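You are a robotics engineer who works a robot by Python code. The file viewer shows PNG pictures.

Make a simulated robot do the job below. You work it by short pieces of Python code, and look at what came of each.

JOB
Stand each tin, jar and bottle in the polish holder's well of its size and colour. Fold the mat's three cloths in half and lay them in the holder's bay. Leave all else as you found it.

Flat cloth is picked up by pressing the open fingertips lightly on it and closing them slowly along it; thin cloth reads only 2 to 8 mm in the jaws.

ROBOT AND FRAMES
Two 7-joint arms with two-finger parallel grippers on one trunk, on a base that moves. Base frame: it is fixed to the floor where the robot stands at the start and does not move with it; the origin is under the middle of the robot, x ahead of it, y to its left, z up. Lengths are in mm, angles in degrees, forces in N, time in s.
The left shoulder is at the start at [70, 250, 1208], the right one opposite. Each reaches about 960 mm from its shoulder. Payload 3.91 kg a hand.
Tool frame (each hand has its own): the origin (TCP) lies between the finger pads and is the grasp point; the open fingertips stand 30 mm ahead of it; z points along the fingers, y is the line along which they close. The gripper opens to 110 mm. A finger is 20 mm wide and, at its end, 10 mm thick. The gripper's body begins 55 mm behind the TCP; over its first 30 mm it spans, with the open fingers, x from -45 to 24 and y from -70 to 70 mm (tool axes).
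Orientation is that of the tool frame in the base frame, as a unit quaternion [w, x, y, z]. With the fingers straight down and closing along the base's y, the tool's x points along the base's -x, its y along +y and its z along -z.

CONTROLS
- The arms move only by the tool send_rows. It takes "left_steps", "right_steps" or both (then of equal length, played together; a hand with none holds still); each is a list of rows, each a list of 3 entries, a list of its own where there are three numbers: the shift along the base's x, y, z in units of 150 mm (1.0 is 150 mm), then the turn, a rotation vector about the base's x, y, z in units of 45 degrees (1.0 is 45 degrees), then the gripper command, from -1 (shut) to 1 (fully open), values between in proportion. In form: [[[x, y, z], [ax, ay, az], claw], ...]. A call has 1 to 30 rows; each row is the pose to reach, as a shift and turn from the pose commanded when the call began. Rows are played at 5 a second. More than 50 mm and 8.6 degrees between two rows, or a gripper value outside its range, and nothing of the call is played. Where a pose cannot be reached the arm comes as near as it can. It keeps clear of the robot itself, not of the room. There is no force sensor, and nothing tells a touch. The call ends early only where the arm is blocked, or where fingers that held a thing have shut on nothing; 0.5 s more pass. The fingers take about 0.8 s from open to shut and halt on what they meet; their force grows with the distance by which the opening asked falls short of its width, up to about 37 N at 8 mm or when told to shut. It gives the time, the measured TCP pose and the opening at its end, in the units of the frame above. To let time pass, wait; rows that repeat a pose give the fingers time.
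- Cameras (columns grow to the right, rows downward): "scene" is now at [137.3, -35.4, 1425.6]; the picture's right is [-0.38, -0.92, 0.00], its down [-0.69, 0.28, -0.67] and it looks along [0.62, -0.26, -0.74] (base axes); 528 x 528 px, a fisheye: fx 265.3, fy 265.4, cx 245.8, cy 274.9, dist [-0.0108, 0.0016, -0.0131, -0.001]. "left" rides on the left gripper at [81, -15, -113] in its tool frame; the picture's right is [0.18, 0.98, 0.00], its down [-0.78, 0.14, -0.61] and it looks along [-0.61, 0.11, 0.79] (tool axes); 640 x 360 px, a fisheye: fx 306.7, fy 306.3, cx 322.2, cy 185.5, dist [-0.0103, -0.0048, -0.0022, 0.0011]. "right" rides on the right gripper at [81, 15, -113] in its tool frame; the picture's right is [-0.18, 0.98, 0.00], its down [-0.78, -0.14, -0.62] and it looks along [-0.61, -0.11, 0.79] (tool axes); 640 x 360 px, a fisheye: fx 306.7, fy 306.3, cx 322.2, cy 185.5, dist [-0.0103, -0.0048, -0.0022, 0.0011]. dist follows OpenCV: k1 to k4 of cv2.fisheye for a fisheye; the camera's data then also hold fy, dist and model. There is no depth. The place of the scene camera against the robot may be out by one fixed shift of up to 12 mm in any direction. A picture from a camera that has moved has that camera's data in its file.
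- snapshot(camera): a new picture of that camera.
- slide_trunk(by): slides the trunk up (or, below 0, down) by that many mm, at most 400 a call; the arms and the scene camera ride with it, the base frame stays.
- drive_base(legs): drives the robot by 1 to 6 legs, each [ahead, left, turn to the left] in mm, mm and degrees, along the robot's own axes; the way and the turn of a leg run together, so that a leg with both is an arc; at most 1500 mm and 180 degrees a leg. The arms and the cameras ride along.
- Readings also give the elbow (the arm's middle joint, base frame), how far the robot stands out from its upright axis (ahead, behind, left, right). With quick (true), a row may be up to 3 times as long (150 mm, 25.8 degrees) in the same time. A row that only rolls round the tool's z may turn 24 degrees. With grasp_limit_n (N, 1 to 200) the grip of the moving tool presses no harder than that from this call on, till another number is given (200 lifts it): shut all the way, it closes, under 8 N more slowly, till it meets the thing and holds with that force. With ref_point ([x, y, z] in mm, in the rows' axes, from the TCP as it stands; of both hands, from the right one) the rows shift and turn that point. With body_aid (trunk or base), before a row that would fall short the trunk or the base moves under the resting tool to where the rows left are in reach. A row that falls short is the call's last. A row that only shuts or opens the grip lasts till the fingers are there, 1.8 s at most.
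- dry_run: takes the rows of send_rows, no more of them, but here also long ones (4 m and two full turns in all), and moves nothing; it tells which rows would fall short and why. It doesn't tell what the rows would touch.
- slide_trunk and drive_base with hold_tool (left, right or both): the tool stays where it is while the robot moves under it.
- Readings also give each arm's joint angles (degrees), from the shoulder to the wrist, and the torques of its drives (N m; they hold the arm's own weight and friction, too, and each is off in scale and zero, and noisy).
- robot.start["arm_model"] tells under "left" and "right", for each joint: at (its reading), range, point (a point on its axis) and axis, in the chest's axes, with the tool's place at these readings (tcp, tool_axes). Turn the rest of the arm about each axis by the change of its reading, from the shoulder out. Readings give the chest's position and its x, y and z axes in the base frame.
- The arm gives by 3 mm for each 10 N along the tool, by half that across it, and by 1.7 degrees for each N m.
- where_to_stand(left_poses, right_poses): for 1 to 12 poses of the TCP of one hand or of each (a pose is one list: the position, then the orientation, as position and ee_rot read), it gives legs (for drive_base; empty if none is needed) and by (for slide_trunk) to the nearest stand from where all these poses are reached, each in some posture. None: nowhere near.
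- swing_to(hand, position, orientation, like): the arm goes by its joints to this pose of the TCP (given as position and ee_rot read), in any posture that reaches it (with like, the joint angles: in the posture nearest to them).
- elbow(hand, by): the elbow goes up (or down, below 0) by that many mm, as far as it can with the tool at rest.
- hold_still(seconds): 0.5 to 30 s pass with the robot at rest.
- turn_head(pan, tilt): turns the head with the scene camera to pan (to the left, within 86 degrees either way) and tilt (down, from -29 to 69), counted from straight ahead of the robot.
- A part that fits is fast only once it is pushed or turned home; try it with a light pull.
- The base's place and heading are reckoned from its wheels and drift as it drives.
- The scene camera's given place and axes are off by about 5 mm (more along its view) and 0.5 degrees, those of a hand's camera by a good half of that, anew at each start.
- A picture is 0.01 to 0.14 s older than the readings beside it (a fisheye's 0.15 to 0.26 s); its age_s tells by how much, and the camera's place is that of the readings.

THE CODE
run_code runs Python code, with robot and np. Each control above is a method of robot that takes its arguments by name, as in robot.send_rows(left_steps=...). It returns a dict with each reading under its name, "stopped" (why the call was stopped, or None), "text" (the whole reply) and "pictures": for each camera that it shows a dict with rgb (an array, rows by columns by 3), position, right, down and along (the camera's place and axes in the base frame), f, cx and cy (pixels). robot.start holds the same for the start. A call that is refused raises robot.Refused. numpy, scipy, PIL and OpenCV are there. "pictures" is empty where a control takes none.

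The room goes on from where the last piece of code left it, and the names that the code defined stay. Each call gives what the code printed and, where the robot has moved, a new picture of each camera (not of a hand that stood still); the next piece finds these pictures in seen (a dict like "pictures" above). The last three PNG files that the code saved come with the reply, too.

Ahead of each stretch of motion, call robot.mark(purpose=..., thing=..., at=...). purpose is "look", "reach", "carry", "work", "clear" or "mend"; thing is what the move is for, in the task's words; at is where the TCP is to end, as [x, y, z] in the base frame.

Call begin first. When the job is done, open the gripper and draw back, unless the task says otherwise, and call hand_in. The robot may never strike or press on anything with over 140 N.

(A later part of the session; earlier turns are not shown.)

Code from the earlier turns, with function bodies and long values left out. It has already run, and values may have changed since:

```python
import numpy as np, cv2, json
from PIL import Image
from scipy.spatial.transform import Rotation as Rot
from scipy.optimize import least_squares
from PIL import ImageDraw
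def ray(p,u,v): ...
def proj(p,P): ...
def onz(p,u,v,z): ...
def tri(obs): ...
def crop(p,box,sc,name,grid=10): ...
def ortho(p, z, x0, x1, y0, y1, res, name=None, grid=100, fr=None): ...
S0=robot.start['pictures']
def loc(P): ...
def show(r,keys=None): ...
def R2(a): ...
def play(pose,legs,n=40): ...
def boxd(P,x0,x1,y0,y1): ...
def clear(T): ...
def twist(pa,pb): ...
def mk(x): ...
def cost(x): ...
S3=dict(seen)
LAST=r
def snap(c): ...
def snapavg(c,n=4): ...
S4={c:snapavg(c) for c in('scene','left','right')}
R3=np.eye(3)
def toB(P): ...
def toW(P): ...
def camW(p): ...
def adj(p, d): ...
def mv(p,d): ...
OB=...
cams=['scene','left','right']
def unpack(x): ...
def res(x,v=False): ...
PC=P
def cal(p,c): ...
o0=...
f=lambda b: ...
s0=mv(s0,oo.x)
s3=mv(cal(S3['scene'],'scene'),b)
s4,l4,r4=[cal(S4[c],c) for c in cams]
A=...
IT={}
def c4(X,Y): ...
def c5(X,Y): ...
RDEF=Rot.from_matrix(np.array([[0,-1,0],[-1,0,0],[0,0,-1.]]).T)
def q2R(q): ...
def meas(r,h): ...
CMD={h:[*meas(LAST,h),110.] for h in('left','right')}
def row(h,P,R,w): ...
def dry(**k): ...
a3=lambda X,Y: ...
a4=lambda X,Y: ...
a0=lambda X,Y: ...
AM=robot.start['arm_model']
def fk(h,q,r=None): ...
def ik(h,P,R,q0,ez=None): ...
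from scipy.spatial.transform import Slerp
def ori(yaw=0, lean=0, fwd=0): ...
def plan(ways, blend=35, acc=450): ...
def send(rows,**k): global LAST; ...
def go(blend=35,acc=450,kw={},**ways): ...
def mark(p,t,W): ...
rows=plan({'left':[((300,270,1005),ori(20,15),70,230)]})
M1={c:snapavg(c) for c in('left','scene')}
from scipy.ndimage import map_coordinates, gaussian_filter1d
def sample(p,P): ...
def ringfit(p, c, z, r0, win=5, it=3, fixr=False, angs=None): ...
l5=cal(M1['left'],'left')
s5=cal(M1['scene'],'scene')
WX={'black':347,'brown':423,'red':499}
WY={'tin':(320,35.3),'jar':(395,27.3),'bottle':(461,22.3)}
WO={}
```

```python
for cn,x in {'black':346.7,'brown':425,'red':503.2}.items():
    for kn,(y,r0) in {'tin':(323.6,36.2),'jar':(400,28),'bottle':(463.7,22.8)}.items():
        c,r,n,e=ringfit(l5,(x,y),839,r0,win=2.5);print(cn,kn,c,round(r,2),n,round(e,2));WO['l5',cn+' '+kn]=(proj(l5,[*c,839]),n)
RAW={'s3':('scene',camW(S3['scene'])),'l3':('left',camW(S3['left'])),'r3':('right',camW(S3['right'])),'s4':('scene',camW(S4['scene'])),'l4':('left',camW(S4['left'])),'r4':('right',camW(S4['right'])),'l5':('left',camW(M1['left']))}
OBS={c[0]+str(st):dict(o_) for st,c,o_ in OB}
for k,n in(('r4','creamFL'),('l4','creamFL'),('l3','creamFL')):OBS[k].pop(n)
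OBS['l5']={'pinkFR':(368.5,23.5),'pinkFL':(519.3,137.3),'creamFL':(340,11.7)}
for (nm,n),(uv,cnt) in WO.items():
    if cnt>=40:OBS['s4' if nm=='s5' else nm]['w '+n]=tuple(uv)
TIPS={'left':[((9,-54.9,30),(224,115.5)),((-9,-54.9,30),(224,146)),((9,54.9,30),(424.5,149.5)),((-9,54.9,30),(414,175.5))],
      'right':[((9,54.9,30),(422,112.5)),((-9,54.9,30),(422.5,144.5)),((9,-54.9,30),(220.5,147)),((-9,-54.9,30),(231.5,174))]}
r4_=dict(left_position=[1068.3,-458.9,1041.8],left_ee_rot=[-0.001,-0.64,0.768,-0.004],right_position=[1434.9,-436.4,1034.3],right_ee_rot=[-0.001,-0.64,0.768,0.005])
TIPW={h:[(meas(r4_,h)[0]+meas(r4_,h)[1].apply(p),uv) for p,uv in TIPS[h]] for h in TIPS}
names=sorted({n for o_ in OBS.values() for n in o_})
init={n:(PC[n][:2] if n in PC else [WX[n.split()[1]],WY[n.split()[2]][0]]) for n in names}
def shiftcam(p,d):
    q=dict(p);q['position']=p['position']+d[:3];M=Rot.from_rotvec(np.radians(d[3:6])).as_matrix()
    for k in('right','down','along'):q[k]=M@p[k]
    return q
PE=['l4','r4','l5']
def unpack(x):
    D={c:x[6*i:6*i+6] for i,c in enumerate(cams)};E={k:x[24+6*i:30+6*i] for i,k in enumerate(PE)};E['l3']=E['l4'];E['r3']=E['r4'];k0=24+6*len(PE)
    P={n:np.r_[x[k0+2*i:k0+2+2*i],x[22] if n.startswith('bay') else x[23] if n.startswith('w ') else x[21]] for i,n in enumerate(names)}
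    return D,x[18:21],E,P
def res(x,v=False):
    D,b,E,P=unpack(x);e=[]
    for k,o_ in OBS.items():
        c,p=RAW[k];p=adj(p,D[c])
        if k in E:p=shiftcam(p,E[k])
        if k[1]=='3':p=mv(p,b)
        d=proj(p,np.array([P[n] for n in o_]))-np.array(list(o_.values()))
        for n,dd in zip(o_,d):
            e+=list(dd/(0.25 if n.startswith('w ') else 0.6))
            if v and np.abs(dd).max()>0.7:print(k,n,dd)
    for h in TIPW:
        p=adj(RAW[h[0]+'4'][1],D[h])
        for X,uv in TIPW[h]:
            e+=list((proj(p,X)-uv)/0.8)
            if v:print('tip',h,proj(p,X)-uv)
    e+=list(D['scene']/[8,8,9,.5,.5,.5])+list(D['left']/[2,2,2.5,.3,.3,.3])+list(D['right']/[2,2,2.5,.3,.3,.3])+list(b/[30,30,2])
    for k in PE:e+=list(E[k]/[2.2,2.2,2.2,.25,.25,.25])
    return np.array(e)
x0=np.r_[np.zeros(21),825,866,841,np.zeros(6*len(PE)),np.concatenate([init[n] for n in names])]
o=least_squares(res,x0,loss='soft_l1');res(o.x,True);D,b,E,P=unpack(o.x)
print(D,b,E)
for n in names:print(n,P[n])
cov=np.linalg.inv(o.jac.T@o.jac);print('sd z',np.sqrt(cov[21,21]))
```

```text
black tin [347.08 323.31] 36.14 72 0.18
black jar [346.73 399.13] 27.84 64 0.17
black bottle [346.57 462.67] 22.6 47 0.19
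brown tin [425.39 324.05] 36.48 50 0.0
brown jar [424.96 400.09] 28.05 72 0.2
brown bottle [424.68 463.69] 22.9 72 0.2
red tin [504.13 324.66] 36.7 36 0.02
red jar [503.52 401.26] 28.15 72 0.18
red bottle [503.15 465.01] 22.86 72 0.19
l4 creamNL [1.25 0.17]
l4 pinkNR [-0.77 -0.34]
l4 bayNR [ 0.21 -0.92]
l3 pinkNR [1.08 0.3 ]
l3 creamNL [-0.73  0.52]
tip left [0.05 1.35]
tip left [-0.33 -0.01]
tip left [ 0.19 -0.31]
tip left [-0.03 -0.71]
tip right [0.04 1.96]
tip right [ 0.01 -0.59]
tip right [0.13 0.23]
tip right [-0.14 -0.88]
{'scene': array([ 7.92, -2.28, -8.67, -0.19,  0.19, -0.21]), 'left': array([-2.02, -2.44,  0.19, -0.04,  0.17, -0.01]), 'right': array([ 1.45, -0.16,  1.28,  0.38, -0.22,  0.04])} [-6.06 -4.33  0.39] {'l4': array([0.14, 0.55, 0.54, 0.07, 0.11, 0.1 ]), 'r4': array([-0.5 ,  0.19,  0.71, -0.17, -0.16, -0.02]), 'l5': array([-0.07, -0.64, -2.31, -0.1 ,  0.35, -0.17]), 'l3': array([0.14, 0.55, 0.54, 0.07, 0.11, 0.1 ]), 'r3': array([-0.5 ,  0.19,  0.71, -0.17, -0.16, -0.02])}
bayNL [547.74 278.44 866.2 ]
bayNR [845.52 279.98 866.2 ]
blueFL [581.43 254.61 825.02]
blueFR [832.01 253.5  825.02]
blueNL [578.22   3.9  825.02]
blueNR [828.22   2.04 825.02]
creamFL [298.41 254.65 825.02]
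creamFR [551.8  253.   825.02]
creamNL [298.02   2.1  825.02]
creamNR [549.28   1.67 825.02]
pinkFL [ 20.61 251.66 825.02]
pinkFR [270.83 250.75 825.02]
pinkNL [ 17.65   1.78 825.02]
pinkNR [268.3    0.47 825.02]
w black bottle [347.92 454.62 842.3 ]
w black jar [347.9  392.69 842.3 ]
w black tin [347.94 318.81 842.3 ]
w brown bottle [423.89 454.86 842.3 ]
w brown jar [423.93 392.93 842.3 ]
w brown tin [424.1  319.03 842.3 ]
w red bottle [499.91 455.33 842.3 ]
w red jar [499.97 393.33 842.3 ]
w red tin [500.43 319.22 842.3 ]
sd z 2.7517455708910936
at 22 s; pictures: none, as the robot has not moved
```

```python
CAL=D;MAP=P;ZM=823.0;ZP=842.3
WELL={n[2:]:MAP[n] for n in MAP if n.startswith('w ')}
RING={'tin':35.3,'jar':27.3,'bottle':22.3}
l5=shiftcam(cal(M1['left'],'left'),E['l5']);s5=cal(M1['scene'],'scene');r4=shiftcam(cal(S4['right'],'right'),E['r4'])
s3=mv(cal(S3['scene'],'scene'),b)
s0=cal(S0['scene'],'scene');f=lambda b:np.concatenate([proj(mv(s0,b),MAP[n])-uv for n,uv in o0.items()]);s0=mv(s0,least_squares(f,np.zeros(3)).x)
for n,(a,c) in A.items():
    X,e=tri([(s3,*a),(s0,*c)]);IT[n]=X;print(n,X)
SH={'tin':dict(r=26,h=25),'jar':dict(r=18.5,h=50),'bottle':dict(r=13.5,h=82,hb=52,rt=7)}
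def silpts(p,kind,x,sh=None):
    sh=sh or SH[kind];c=np.array(x[:2]);z0=x[2];r=sh['r'];h=sh['h'];rt=sh.get('rt',r);hb=sh.get('hb',h)
    d=p['position'][:2]-c;a0=np.arctan2(d[1],d[0]);at=np.arccos(min(.99,r/np.linalg.norm(d)))
    L=[]
    for a in np.linspace(-1.3,1.3,15):L.append((r,a0+a,z0))
    for a in np.linspace(-1.5,1.5,21):L.append((rt,a0+np.pi+a,z0+h))
    for z in np.linspace(3,hb-3,12):L+=[(r,a0+at,z0+z),(r,a0-at,z0+z)]
    if kind=='bottle':
        for z in np.linspace(h-11,h-2,4):L+=[(rt,a0+at,z0+z),(rt,a0-at,z0+z)]
    L=np.array(L);f=lambda dr,da:proj(p,np.c_[c[0]+(L[:,0]+dr)*np.cos(L[:,1]+da),c[1]+(L[:,0]+dr)*np.sin(L[:,1]+da),L[:,2]])
    U=f(0,0);N=f(.5,0)-U;T=f(0,.02)-U
    N2=np.c_[T[:,1],-T[:,0]];N2*=np.sign((N2*N).sum(1))[:,None];N[:36]=N2[:36]
    return U,N/np.linalg.norm(N,axis=1)[:,None]
def edges(p,U,N,win):
    t=np.arange(-win-1.5,win+1.51,.25);Q=U[:,None]+N[:,None]*t[None,:,None];img=p['rgb'].astype(float)
    S=np.stack([map_coordinates(img[...,k],[Q[...,1],Q[...,0]],order=1,mode='nearest') for k in range(3)],-1)
    g=np.linalg.norm(gaussian_filter1d(S,2.5,axis=1,order=1,mode='nearest'),axis=2)[:,6:-6];t=t[6:-6]
    j=g.argmax(1);ok=(j>0)&(j<len(t)-1)&(g.max(1)>1.2)&(U[:,0]>3)&(U[:,0]<img.shape[1]-4)&(U[:,1]>3)&(U[:,1]<img.shape[0]-4)
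    return U+N*t[j][:,None],ok
def itemfit(p,kind,x,free=(),wins=(5,3,2,2),freez=False):
    x=np.array(x,float);sh=dict(SH[kind])
    for win in wins:
        U,N=silpts(p,kind,x,sh);Q,ok=edges(p,U,N,win)
        def f(v):
            s2=dict(sh);s2.update(zip(free,v[3:]));U2,_=silpts(p,kind,v[:3],s2)
            return np.r_[((U2-Q)*N).sum(1)[ok],(v[2]-x[2])*(0.05 if freez else 50)]
        o=least_squares(f,np.r_[x,[sh[k] for k in free]],loss='cauchy',f_scale=.6);x=o.x[:3];sh.update(zip(free,o.x[3:]))
    return x,sh,int((np.abs(o.fun[:-1])<.8).sum()),len(U)
def overlay(p,sets,box,scl,name):
    im=crop(p,box,scl,None,0);d=ImageDraw.Draw(im)
    for U in sets:
        for u,v in U:
            X,Y=(u+.5-box[0])*scl,(v+.5-box[1])*scl;d.ellipse([X-1.2,Y-1.2,X+1.2,Y+1.2],fill=(0,255,255))
    if name:im.save(name)
    return im
sets=[]
for n in('brown tin','red tin','black tin','black jar','red jar','red bottle'):
    k=n.split()[1];x,sh,c,m=itemfit(l5,k,[*IT[n][:2],ZM],('r','h')+(('rt',) if k=='bottle' else ()));print(n,x,{a:round(float(v),1) for a,v in sh.items()},c,m);sets.append(silpts(l5,k,x,sh)[0])
overlay(l5,sets,(240,40,520,230),4.5,'a.png')
```

```text
black tin [ 43.07 302.22 847.19]
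black jar [126.15 307.09 870.62]
black bottle [174.37 335.23 907.93]
brown tin [250.32 306.69 847.36]
red tin [218.03 400.95 847.64]
red jar [ 35.09 374.03 871.85]
brown jar [116.98 424.08 872.4 ]
brown bottle [ 54.87 429.29 905.56]
red bottle [256.   465.82 903.5 ]
brown tin [252.34 307.18 823.  ] {'r': 27.3, 'h': 25.9} 44 60
red tin [220.85 400.99 823.  ] {'r': 27.1, 'h': 25.4} 57 60
black tin [ 47.82 304.82 823.  ] {'r': 27.1, 'h': 25.0} 50 60
black jar [130.36 308.93 823.  ] {'r': 19.4, 'h': 48.8} 53 60
red jar [ 41.18 373.86 823.  ] {'r': 17.7, 'h': 51.4} 42 60
red bottle [259.95 466.35 823.  ] {'r': 14.6, 'h': 80.5, 'hb': 52.0, 'rt': 8.5} 66 68
at 22 s; pictures: a.png
```

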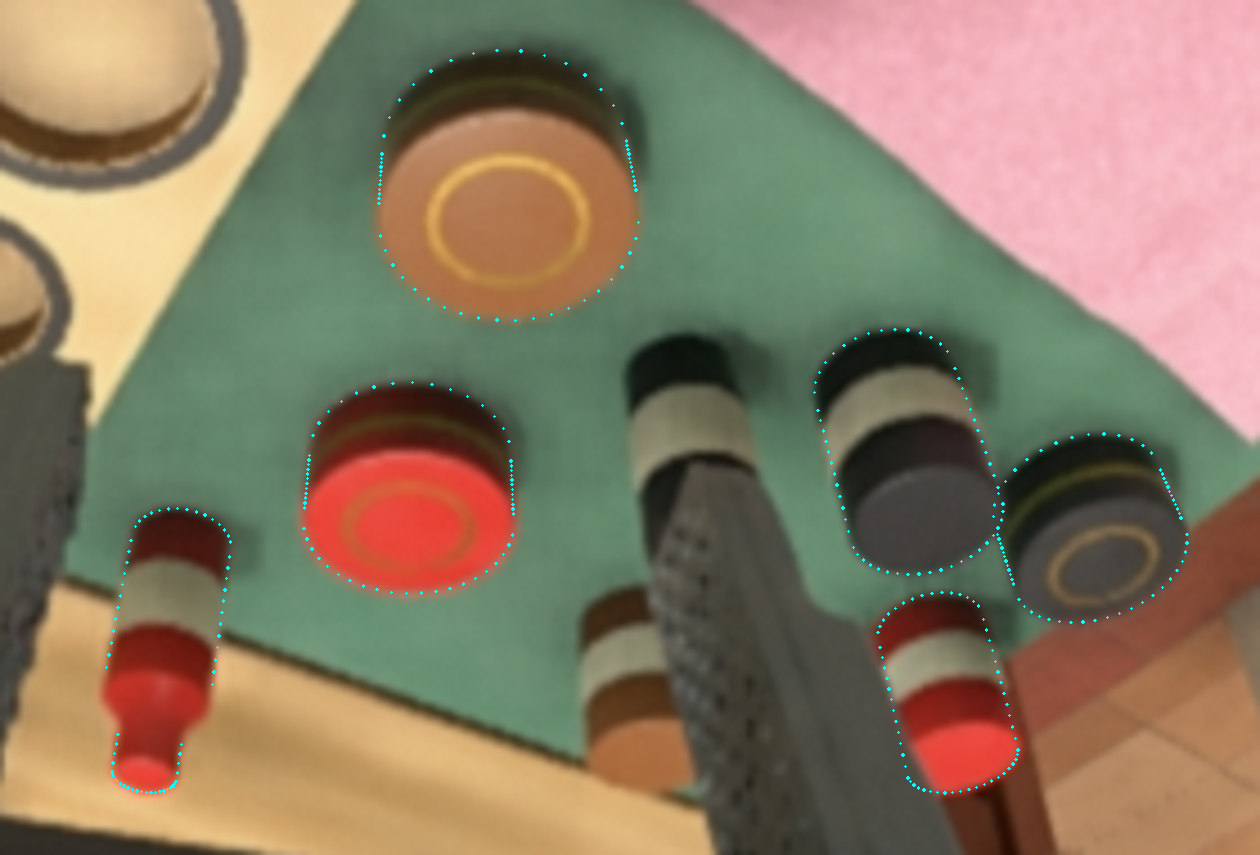

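```python
SH={'tin':dict(r=27,h=25),'jar':dict(r=19,h=49.5),'bottle':dict(r=14.2,h=81,hb=52,rt=8.2)}
POS={n:IT[n][:2]+[2.5,0.5] for n in IT}
CMD['left'][0]=meas(LAST,'left')[0]
GZ={'bottle':(18,42),'jar':(20,36),'tin':(25,19)}   # grip point along tool z, its height over the item's foot
def tcp(kind,xy,z0,R): return np.array([xy[0],xy[1],z0+GZ[kind][1]])-R.apply([0,0,GZ[kind][0]])
def handpic(h='left',n=2):
    p=cal(snapavg(h,n),h);return p
R=ori(20,18);G=tcp('bottle',POS['red bottle'],ZM,R);print(G)
mark('reach','red bottle',G)
r=go(left=[(G+[0,-8,68],R,50,200)])
p=handpic()
x,sh,c,m=itemfit(p,'bottle',[*POS['red bottle'],ZM],('r','h','rt'),wins=(8,5,3,2));print(x,sh,c,m)
x2,sh,c,m=itemfit(p,'bottle',x,(),freez=True);print(x2,c,m)
overlay(p,[silpts(p,'bottle',x2)[0]],(120,0,520,260),3,'a.png')
```

```text
[260.4  461.09 882.12]
left 7 rows; at [260.23 452.86 949.2 ] err [-0.18 -0.23 -0.92] ang 0.2 width 50.9 q [78, 38, -80, 74, -116, 79, -122]
[259.09 470.06 823.  ] {'r': np.float64(14.931646209141846), 'h': np.float64(80.71465552821839), 'hb': 52, 'rt': np.float64(8.780887550505716)} 56 68
[260.29 467.63 825.89] 52 68
at 24 s; pictures: scene, left, a.png
```

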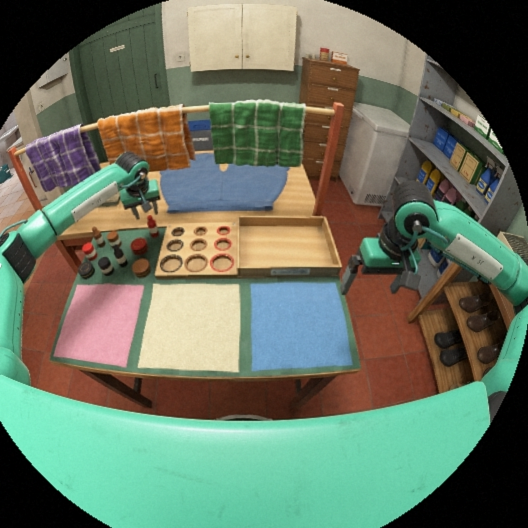

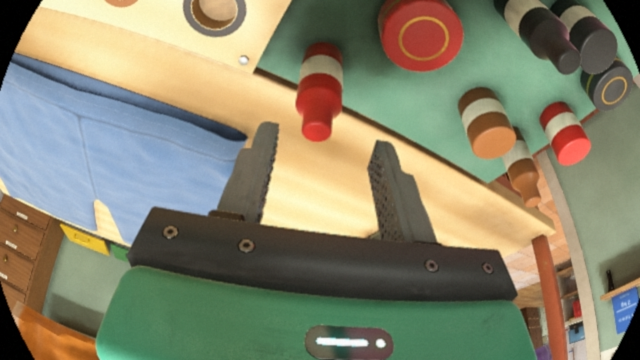

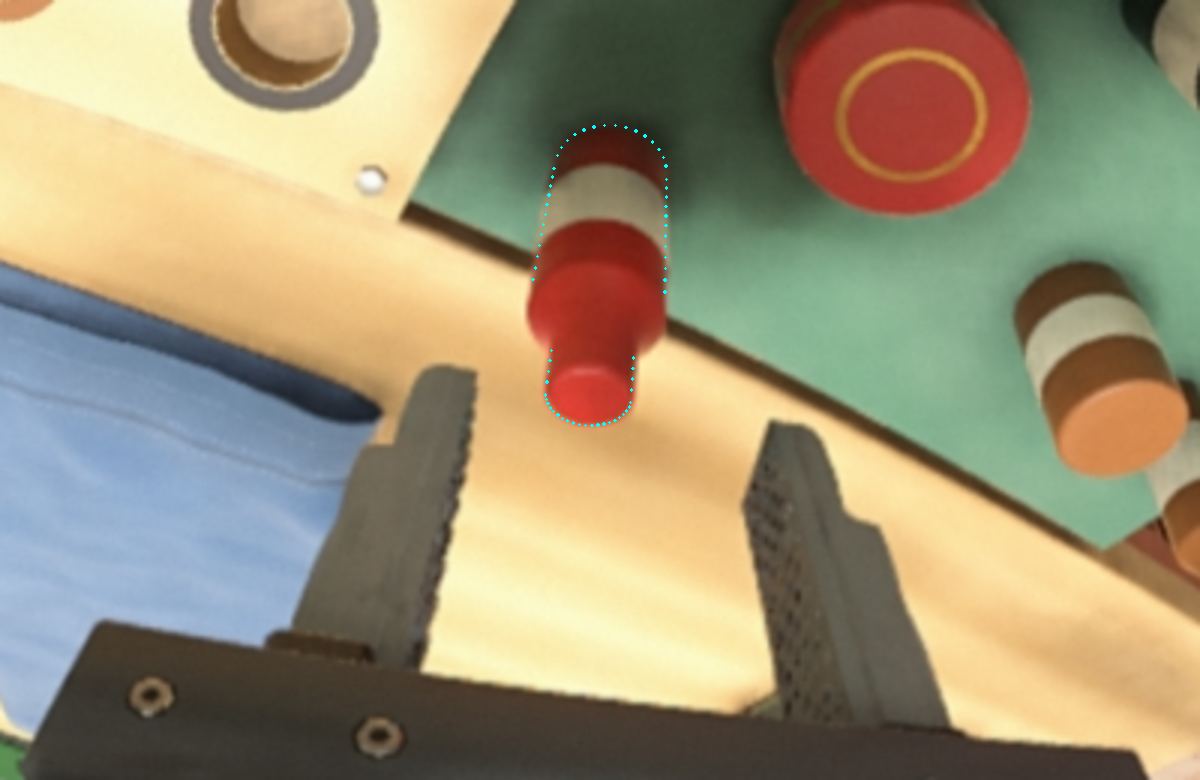

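```python
def fix(h='left'):
    # commanded minus measured, to take the small standing error out
    return CMD[h][0]-meas(LAST,h)[0]
def grab(name,xy,z0,R,w,force=14,via=()):
    k=name.split()[1];G=tcp(k,xy,z0,R)
    mark('reach',name,G)
    rows=plan({'left':list(via)+[(G,R,w,130)]});rows['left']+=[(G,R,w),(G,R,0)]
    r=send(rows,grasp_limit_n=force);return r
R=ori(20,18)
r=grab('red bottle',(260.2,467.8),825.5,R,50)
Pg,Rg=meas(LAST,'left');p=handpic()
x,sh,c,m=itemfit(p,'bottle',[260.2,467.8,825.5],(),freez=True);print(x,c,m)
overlay(p,[silpts(p,'bottle',x)[0]],(170,40,470,260),3.5,'a.png')
```

```text
left 6 rows; at [261.45 462.49 884.6 ] err [-0.65 -0.08 -0.02] ang 0.2 width 29.3 q [73, 35, -82, 68, -117, 73, -123]
[260.05 467.45 824.31] 36 68
at 27 s; pictures: scene, left, a.png
```

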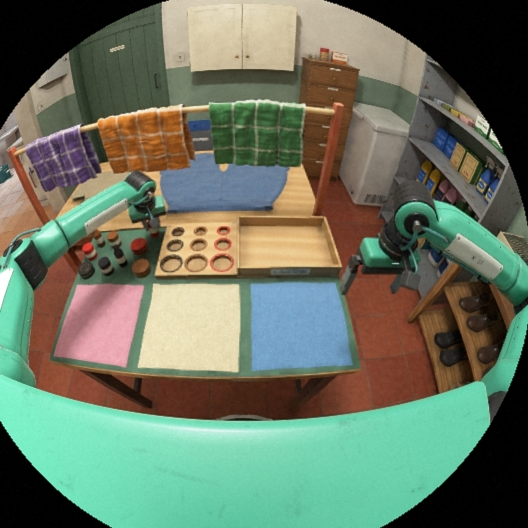

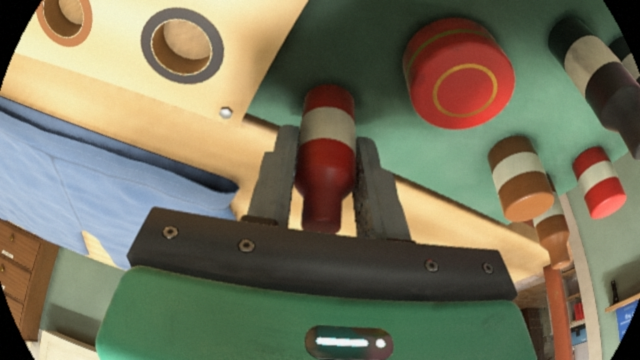

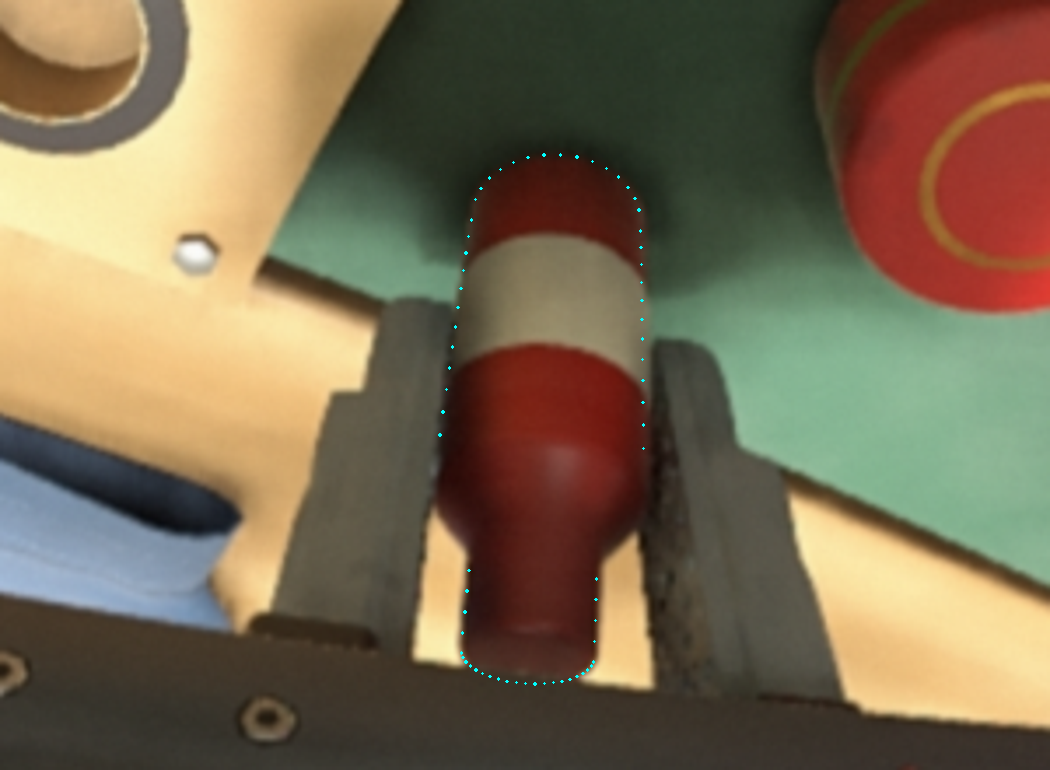

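```python
SH['bottle']=dict(r=14.9,h=81,hb=54,rt=8.8)
x,sh,c,m=itemfit(p,'bottle',[259.2,470,823],(),freez=True);print(x,c,m)
x1,sh,c,m=itemfit(p,'bottle',[259.2,470,823],());print(x1,c,m)
print('ring',ringfit(p,WELL['black bottle'][:2]+[0,2],ZP,22.5,win=4))
foot=Rg.inv().apply(x1-Pg);print('foot in tool',foot)
def at(F,R): return np.array(F,float)-R.apply(foot)
W=WELL['red bottle']
mark('carry','red bottle',at([*W[:2],828],R))
r=go(left=[(CMD['left'][0]+[0,-3,50],R,0,150),(at([W[0]-25,W[1],ZP+32],R),R,0,220),(at([W[0],W[1],ZP+20],R),R,0,120)],blend=25)
p=handpic();Pm,Rm=meas(LAST,'left');F=Pm+Rm.apply(foot);print('foot',F)
for n in WELL:
    try:print(n,WELL[n][:2],*ringfit(p,WELL[n][:2]+[0,1],ZP,RING[n.split()[1]],win=4))
    except Exception as e:pass
crop(p,(120,0,520,260),3,'a.png',0)
```

```text
[259.   469.06 822.81] 49 68
[259.09 468.89 823.  ] 52 68
ring (array([347.87, 458.67]), np.float64(22.81357026055884), 72, 0.1918167148666683)
foot in tool [12.44  0.14 60.72]
left 10 rows; at [503.36 449.24 923.5 ] err [ 0.95  0.36 -0.39] ang 0.2 width 29.3 q [78, 12, -84, 63, -120, 82, -107]
foot [500.67 455.8  861.93]
black bottle [347.92 454.62] [351.92 453.34] 21.777724685951938 72 0.19577316016695434
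black jar [347.9  392.69] [351.3  392.15] 26.81866557897309 72 0.18034022889833246
black tin [347.94 318.81] [350.66 318.52] 34.90377870161915 72 0.23419319773443092
brown bottle [423.89 454.86] [426.22 454.41] 22.09075609847818 72 0.16751428803945778
brown jar [423.93 392.93] [425.91 392.85] 27.17323726006767 72 0.18501798512321166
brown tin [424.1  319.03] [425.96 318.6 ] 35.63007846439396 39 0.04790133961735421
red bottle [499.91 455.33] [501.31 455.58] 22.32208913655657 57 0.17362366813293306
red jar [499.97 393.33] [501.54 393.44] 27.524914806889466 42 0.012958923817869561
numpy/_core/fromnumeric.py:3860: RuntimeWarning: Mean of empty slice.
  return _methods._mean(a, axis=axis, dtype=dtype,
numpy/_core/_methods.py:144: RuntimeWarning: invalid value encountered in scalar divide
  ret = ret.dtype.type(ret / rcount)
red tin [500.43 319.22] [500.43 320.22] 35.3 0 nan
at 30 s; pictures: scene, left, a.png
```

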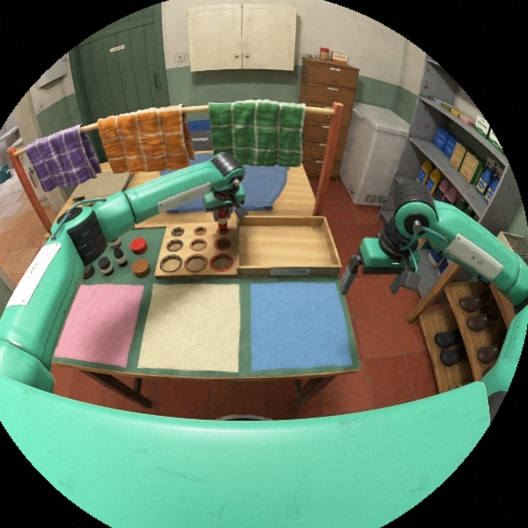

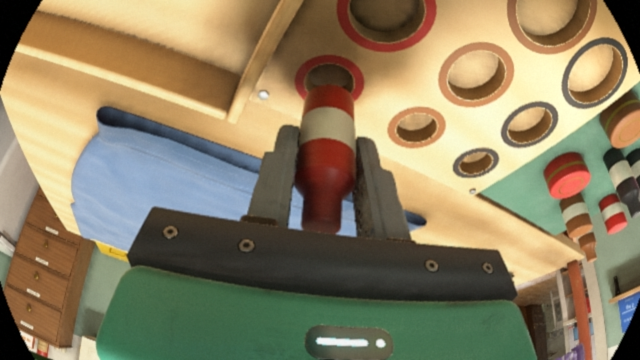

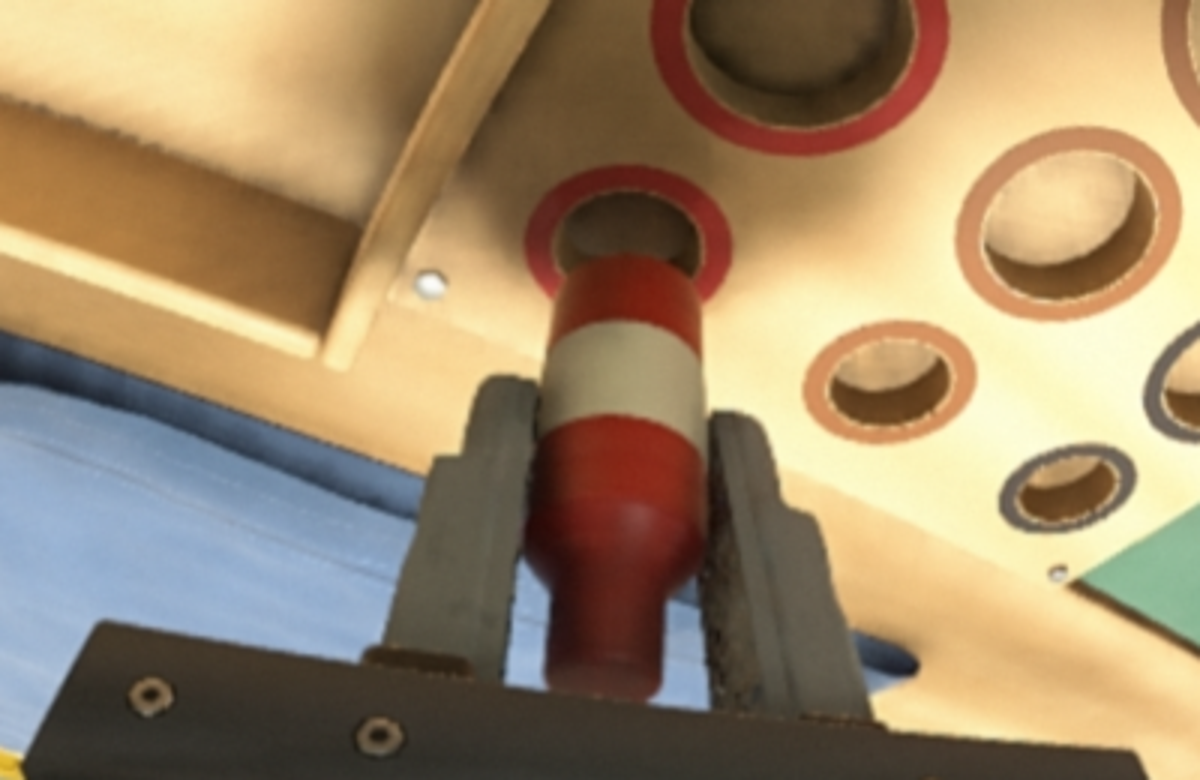

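```python
import warnings;warnings.simplefilter('ignore')
def locate(p,skip=(),v=True,d0=None):
    d=np.zeros(6) if d0 is None else np.array(d0,float)
    for win in(4,2.5):
        q=shiftcam(p,d);ob={}
        for n in WELL:
            if n in skip:continue
            try:c,r,cnt,e=ringfit(q,WELL[n][:2],ZP,RING[n.split()[1]],win=win)
            except Exception:continue
            if cnt>=38 and abs(r-RING[n.split()[1]])<1.1:ob[n]=(proj(q,[*c,ZP]),proj(q,[c[0]+r,c[1],ZP]),c,r,cnt)
        def f(d):
            q2=shiftcam(p,d);e=[]
            for n,(uv,uv2,c,r,cnt) in ob.items():
                a=onz(q2,*uv,ZP);e+=list((a-WELL[n])[:2]/0.3);e.append((np.linalg.norm(onz(q2,*uv2,ZP)-a)-RING[n.split()[1]])/0.25)
            return np.r_[e,d[:3]/3,d[3:]/0.3]
        o=least_squares(f,d,loss='soft_l1');d=o.x
    if v:print('rings',list(ob),'d',d,'max res',np.abs(o.fun[:-6]).max() if ob else None)
    q=shiftcam(p,d);M=Rot.from_rotvec(np.radians(d[3:]))
    return q,d,(lambda X:p['position']+M.inv().apply(np.array(X,float)-q['position']))
q,d,toArm=locate(p);print('well in arm frame',toArm(W),'foot',F)
for z in(826,829):ortho(q,z,380,470,350,490,0.2,'a%d.png'%z,None)
ims=[]
for z in(842.3,826,828,830):
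    im=Image.fromarray(ortho(q,z,384,464,353,433,0.25));dd=ImageDraw.Draw(im);c=WELL['brown jar'];u,v=(433-c[1])/.25,(464-c[0])/.25
    for rr in(22.3,):dd.ellipse([u-rr*4,v-rr*4,u+rr*4,v+rr*4],outline=(0,0,255))
    dd.text((3,3),str(z));ims.append(np.array(im))
Image.fromarray(np.hstack(ims)).save('a.png')
```

```text
rings ['black bottle', 'black jar', 'black tin', 'brown bottle', 'brown jar', 'brown tin', 'red bottle', 'red jar'] d [ 0.23 -1.22 -1.99  0.44  0.76 -0.06] max res 1.074924135966512
well in arm frame [501.69 455.27 842.72] foot [500.67 455.8  861.93]
at 30 s; pictures: a826.png, a829.png, a.png
```

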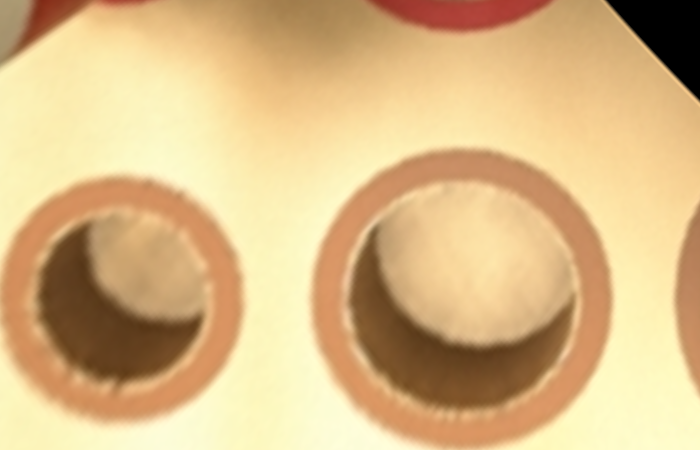

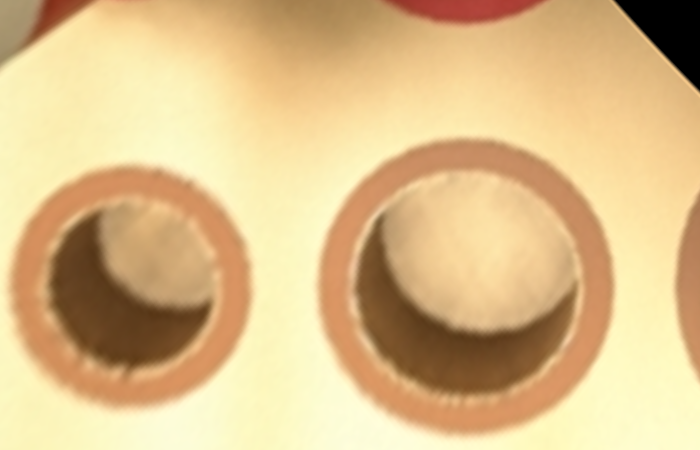

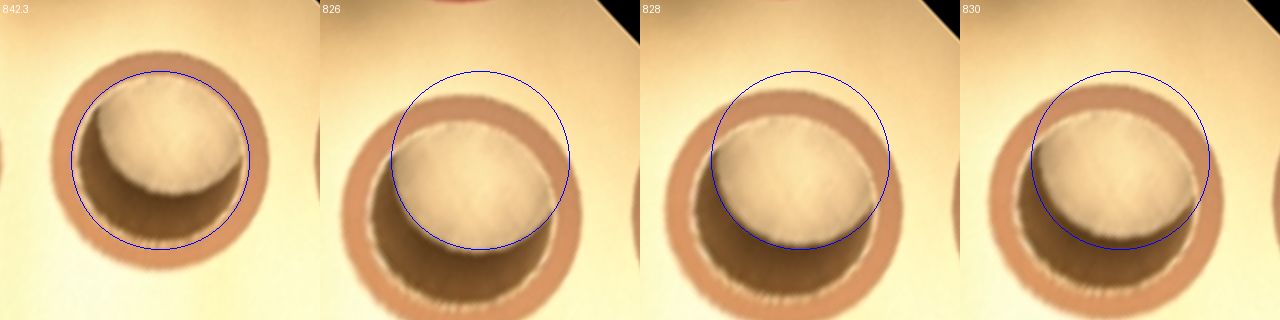

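```python
def radial(p,c,z,rr,angs):
    th=np.radians(angs);P=np.stack([c[0]+np.outer(np.cos(th),rr),c[1]+np.outer(np.sin(th),rr),np.full((len(th),len(rr)),z)],-1)
    return sample(p,P)[0].mean(0)
for n,r0,angs in(('brown bottle',22.3,np.arange(120,200,3)),('brown jar',27.3,np.arange(120,200,3)),('red jar',27.3,np.arange(60,130,3)),('red bottle',22.3,np.arange(-100,-40,3))):
    rr=np.arange(r0-9,r0+1.6,.5);print(n,dict(zip(rr.round(1).tolist(),radial(q,WELL[n],ZP,rr,angs)[:,1].round().astype(int).tolist())))
crop(l5,(290,0,350,50),14,'a.png',5)
crop(p,(280,45,380,115),10,'b.png',10)
x,sh,c,m=itemfit(p,'bottle',F,());print(x,c,F,p['position'])
```

```text
brown bottle {13.3: 71, 13.8: 80, 14.3: 95, 14.8: 114, 15.3: 134, 15.8: 150, 16.3: 157, 16.8: 158, 17.3: 155, 17.8: 151, 18.3: 147, 18.8: 146, 19.3: 145, 19.8: 145, 20.3: 147, 20.8: 152, 21.3: 162, 21.8: 175, 22.3: 193, 22.8: 210, 23.3: 225, 23.8: 235}
brown jar {18.3: 84, 18.8: 88, 19.3: 98, 19.8: 117, 20.3: 140, 20.8: 160, 21.3: 170, 21.8: 168, 22.3: 161, 22.8: 156, 23.3: 152, 23.8: 151, 24.3: 151, 24.8: 150, 25.3: 151, 25.8: 154, 26.3: 162, 26.8: 176, 27.3: 197, 27.8: 217, 28.3: 234, 28.8: 245}
red jar {18.3: 55, 18.8: 56, 19.3: 58, 19.8: 61, 20.3: 67, 20.8: 75, 21.3: 73, 21.8: 60, 22.3: 49, 22.8: 42, 23.3: 41, 23.8: 41, 24.3: 41, 24.8: 41, 25.3: 42, 25.8: 42, 26.3: 43, 26.8: 50, 27.3: 65, 27.8: 83, 28.3: 95, 28.8: 99}
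red bottle {13.3: 34, 13.8: 33, 14.3: 32, 14.8: 34, 15.3: 39, 15.8: 46, 16.3: 47, 16.8: 42, 17.3: 35, 17.8: 32, 18.3: 30, 18.8: 30, 19.3: 30, 19.8: 30, 20.3: 30, 20.8: 31, 21.3: 34, 21.8: 42, 22.3: 56, 22.8: 69, 23.3: 78, 23.8: 81}
[500.62 455.88 861.93] 44 [500.67 455.8  861.93] [ 557.22  349.25 1003.09]
at 30 s; pictures: a.png, b.png
```

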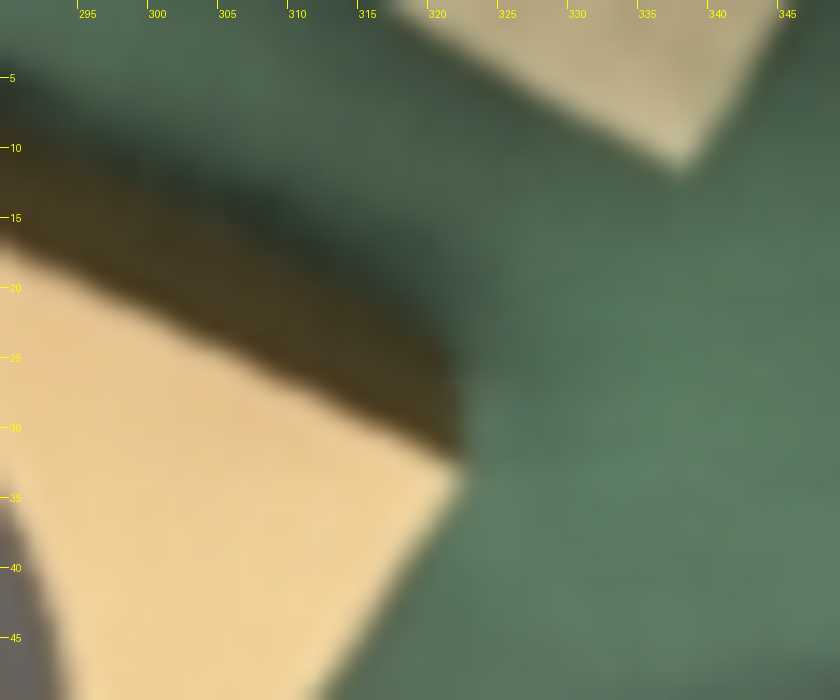

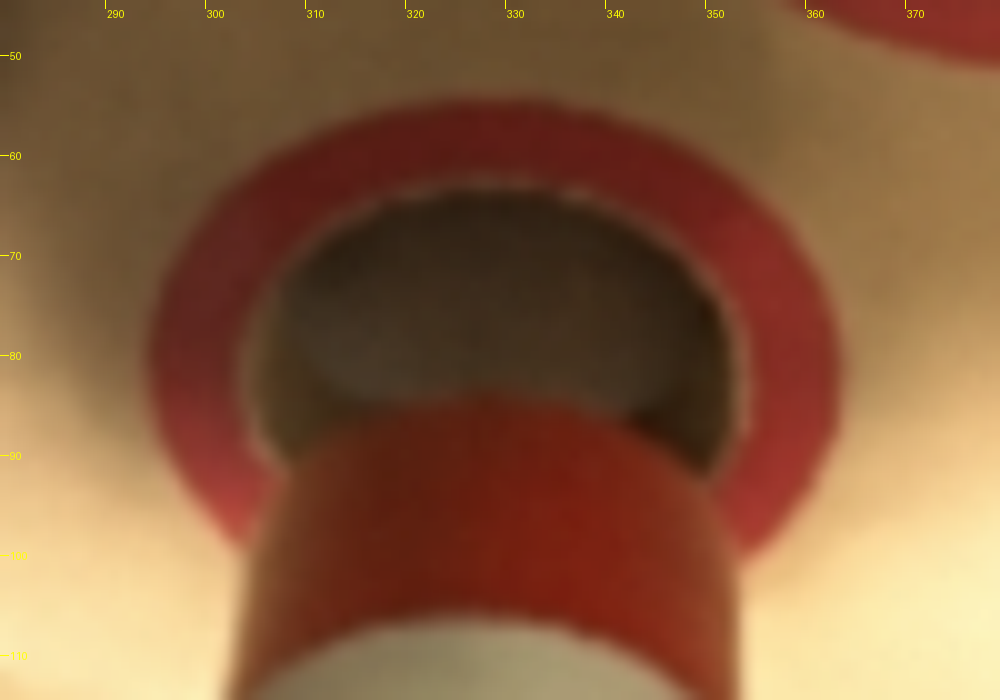

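```python
def ony(p,u,v,y):
    d=ray(p,u,v);o_=p['position'];return o_+d*(y-o_[1])/d[1]
T_=onz(l5,322.7,33,ZP);print(T_,onz(l5,290,16.8,ZP),[ony(l5,u,v,T_[1]) for u,v in((322.5,24),(300,12.5),(315,20))])
T_=onz(r4,629.2,144.2,ZP);print(T_,ony(r4,623.1,139.8,T_[1]))
T_=onz(r4,538.4,162.3,ZP);print(T_,ony(r4,530.9,156.2,T_[1]))
crop(S4['right'],(520,125,640,185),10,'a.png',5)
```

```text
[303.91 274.22 842.3 ] [335.27 274.03 842.3 ] [array([304.95, 274.22, 822.78]), array([328.01, 274.22, 822.02]), array([312.72, 274.22, 822.33])]
[304.82 272.86 842.3 ] [308.67 272.86 826.92]
[541.58 275.71 842.3 ] [545.24 275.71 825.46]
at 30 s; pictures: a.png
```

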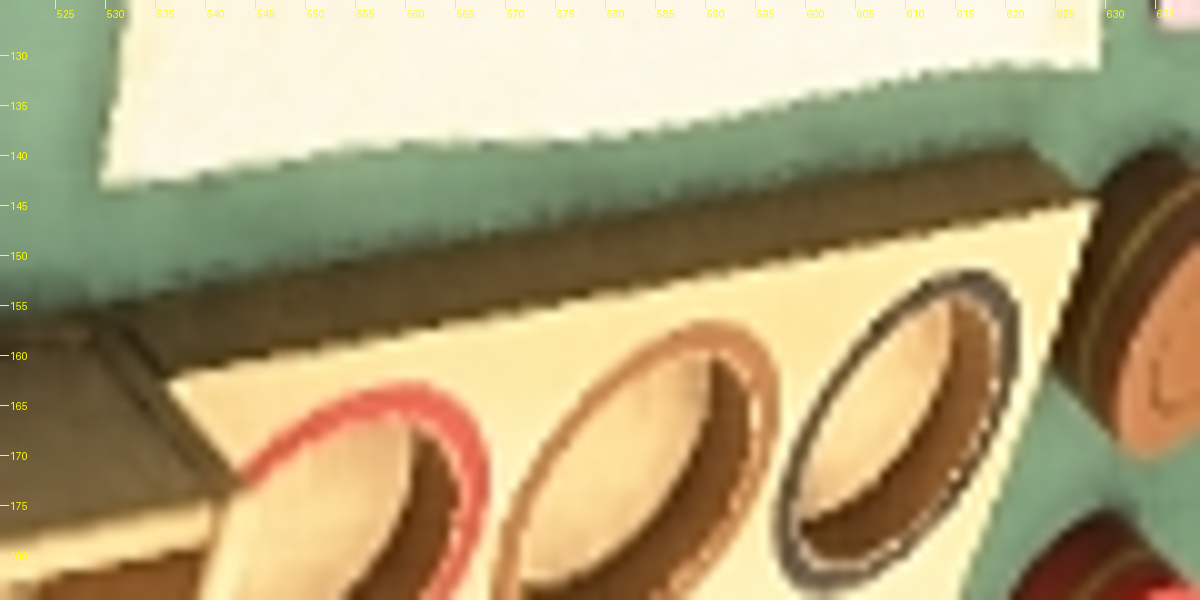

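```python
ZM=822.3;ZF=828.3
SH['bottle']=dict(r=14.7,h=80,hb=53,rt=8.7)
camt=Rm.inv().apply(p['position']-Pm)
foot=camt+(foot-camt)*0.987;print(foot,Pm+Rm.apply(foot))
Wa=toArm(W)
def footnow():
    P_,R_=meas(LAST,'left');return P_+R_.apply(foot)
tgt=CMD['left'][0]+(Wa+[0,0,3]-footnow())
r=go(left=[(tgt,R,0,60)])
p=handpic();q,d,toArm=locate(p,d0=d);print('well',toArm(W),'foot',footnow())
th=np.radians(np.arange(0,360,10));circ=lambda c,r_:np.c_[c[0]+r_*np.cos(th),c[1]+r_*np.sin(th),np.full(len(th),c[2])]
overlay(p,[proj(p,circ(toArm(W),22.3)),proj(p,circ(footnow(),14.7))],(270,55,390,145),9,'a.png')
```

```text
[13.35 -0.07 58.49] [501.4  454.41 863.76]
left 3 rows; at [502.9  450.18 906.  ] err [0.19 0.44 0.16] ang 0.3 width 29.3 q [77, 11, -85, 62, -120, 81, -107]
rings ['black bottle', 'black jar', 'black tin', 'brown bottle', 'brown jar', 'brown tin', 'red bottle', 'red jar'] d [ 1.33 -1.25 -2.17  0.36  0.91 -0.2 ] max res 1.118955805105685
well [500.47 455.49 842.9 ] foot [500.82 455.15 846.25]
at 31 s; pictures: scene, left, a.png
```

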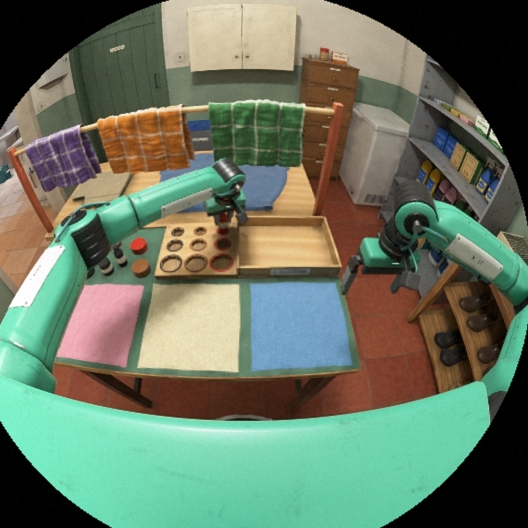

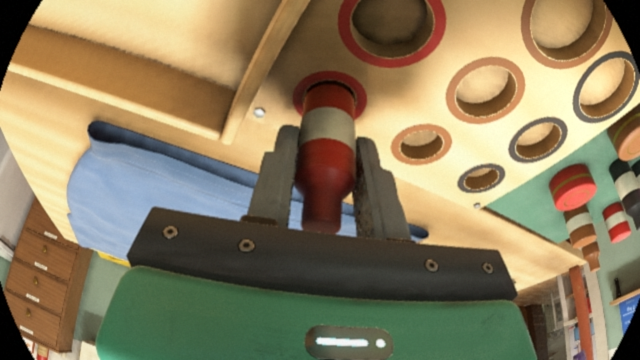

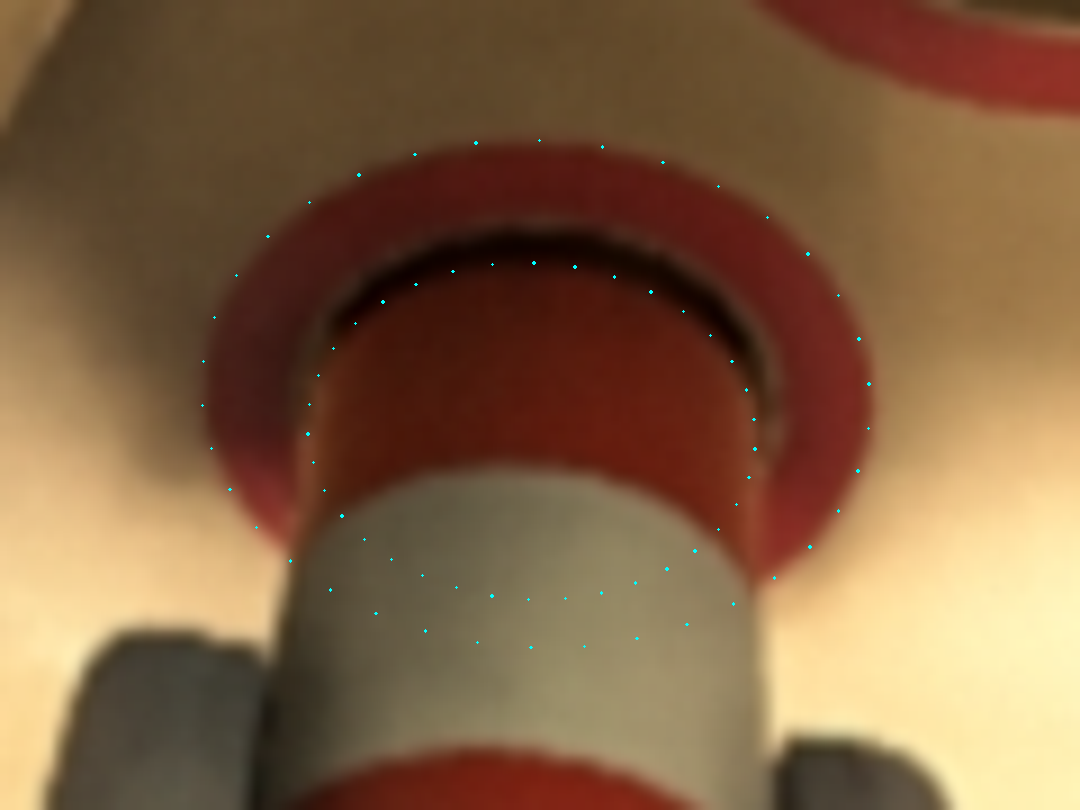

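```python
Wa=toArm(W);tgt=CMD['left'][0]+(Wa+[0,0,-13.7]-footnow())
t0=LAST['left_joint torques']
r=go(left=[(tgt,R,0,25)])
print(t0,LAST['left_joint torques'])
p=handpic();q,d,toArm=locate(p,d0=d);print('well',toArm(W),'foot',footnow())
overlay(p,[proj(p,circ(toArm(W),22.3)),silpts(p,'bottle',footnow())[0]],(250,55,410,245),5,'a.png')
```

```text
left 4 rows; at [502.02 450.54 891.4 ] err [-0.33  0.46  2.61] ang 0.2 width 29.3 q [76, 11, -85, 61, -120, 79, -107]
[32.92, 1.0, 7.89, 0.83, -0.48, -0.43, 0.24] [29.01, -0.04, 6.29, 0.19, -0.48, -0.61, 0.25]
rings ['black bottle', 'black jar', 'black tin', 'brown bottle', 'brown jar', 'brown tin', 'red bottle', 'red jar'] d [ 1.27 -1.16  0.28  0.28  0.93 -0.21] max res 1.2853571656345935
well [500.35 455.66 840.59] foot [500.11 455.55 831.65]
at 32 s; pictures: scene, left, a.png
```

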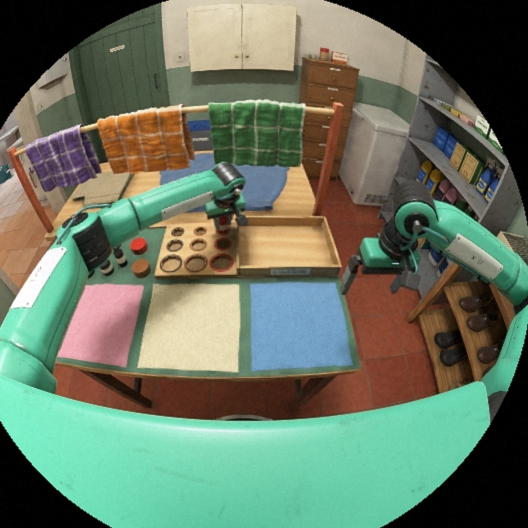

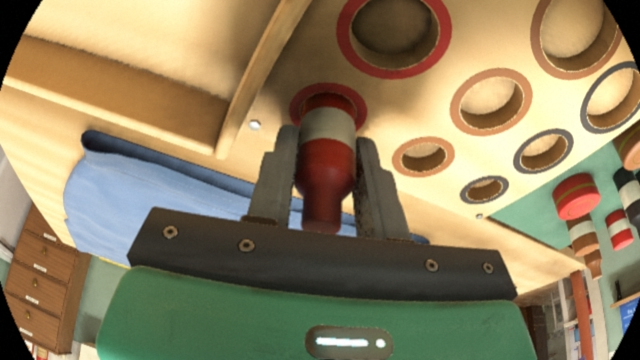

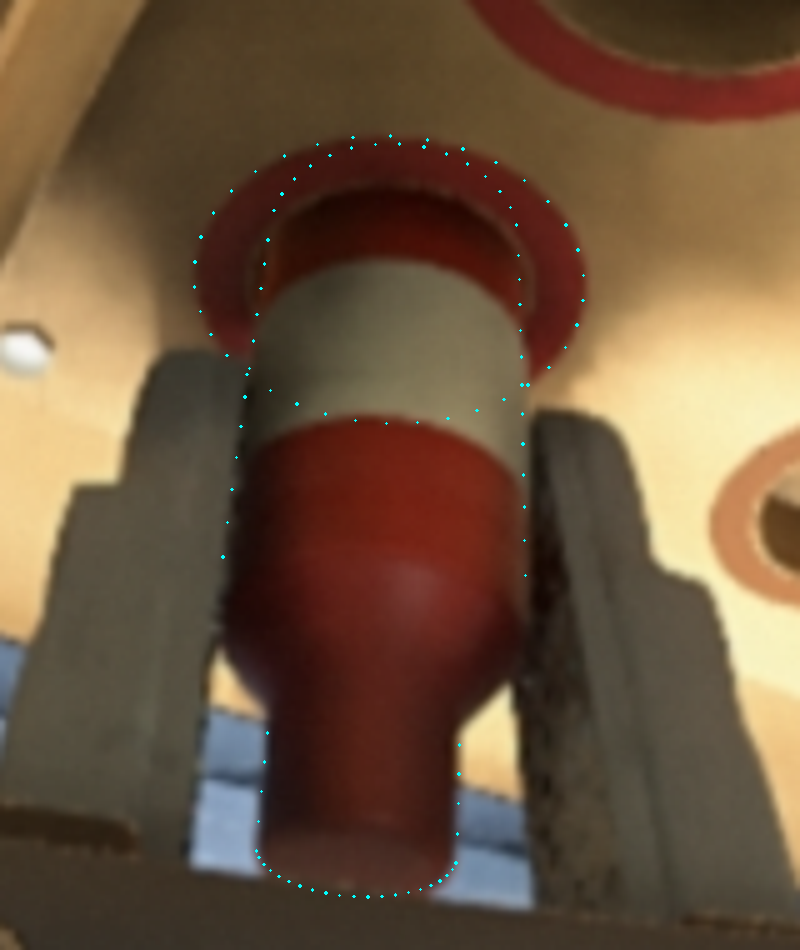

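```python
pb,qb=p,q
mark('clear','red bottle',CMD['left'][0])
r=send({'left':[(CMD['left'][0],R,44)]*2})
p=handpic();q,d,toArm=locate(p,d0=d)
def bandz(q,c,r_,u_guess=None):
    # brightness up the side that faces the camera
    dd=q['position'][:2]-c;a0=np.arctan2(dd[1],dd[0]);zs=np.arange(826,900,.25);an=a0+np.linspace(-.4,.4,9)
    P_=np.stack([np.broadcast_to(c[0]+r_*np.cos(an)[:,None],(9,len(zs))),np.broadcast_to(c[1]+r_*np.sin(an)[:,None],(9,len(zs))),np.broadcast_to(zs,(9,len(zs)))],-1)
    g=gaussian_filter1d(sample(q,P_)[0][...,1].mean(0),3,order=1);return zs[g.argmax()],zs[g.argmin()]
print('label edges before',bandz(qb,W[:2],14.7),'after',bandz(q,W[:2],14.7),'on the mat',bandz(l5,np.array([259.95,466.35]),14.7))
crop(p,(250,55,410,245),5,'a.png',0)
```

```text
left 2 rows; at [502.01 450.03 889.  ] err [-0.34 -0.05  0.21] ang 0.2 width 44.5 q [76, 11, -86, 61, -121, 79, -107]
rings ['black bottle', 'black jar', 'black tin', 'brown bottle', 'brown jar', 'brown tin', 'red bottle', 'red jar'] d [ 1.45 -0.33 -1.88  0.28  0.87 -0.2 ] max res 1.4782664102024512
label edges before (np.float64(853.25), np.float64(875.25)) after (np.float64(851.0), np.float64(873.25)) on the mat (np.float64(842.25), np.float64(865.0))
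at 33 s; pictures: scene, left, a.png
```

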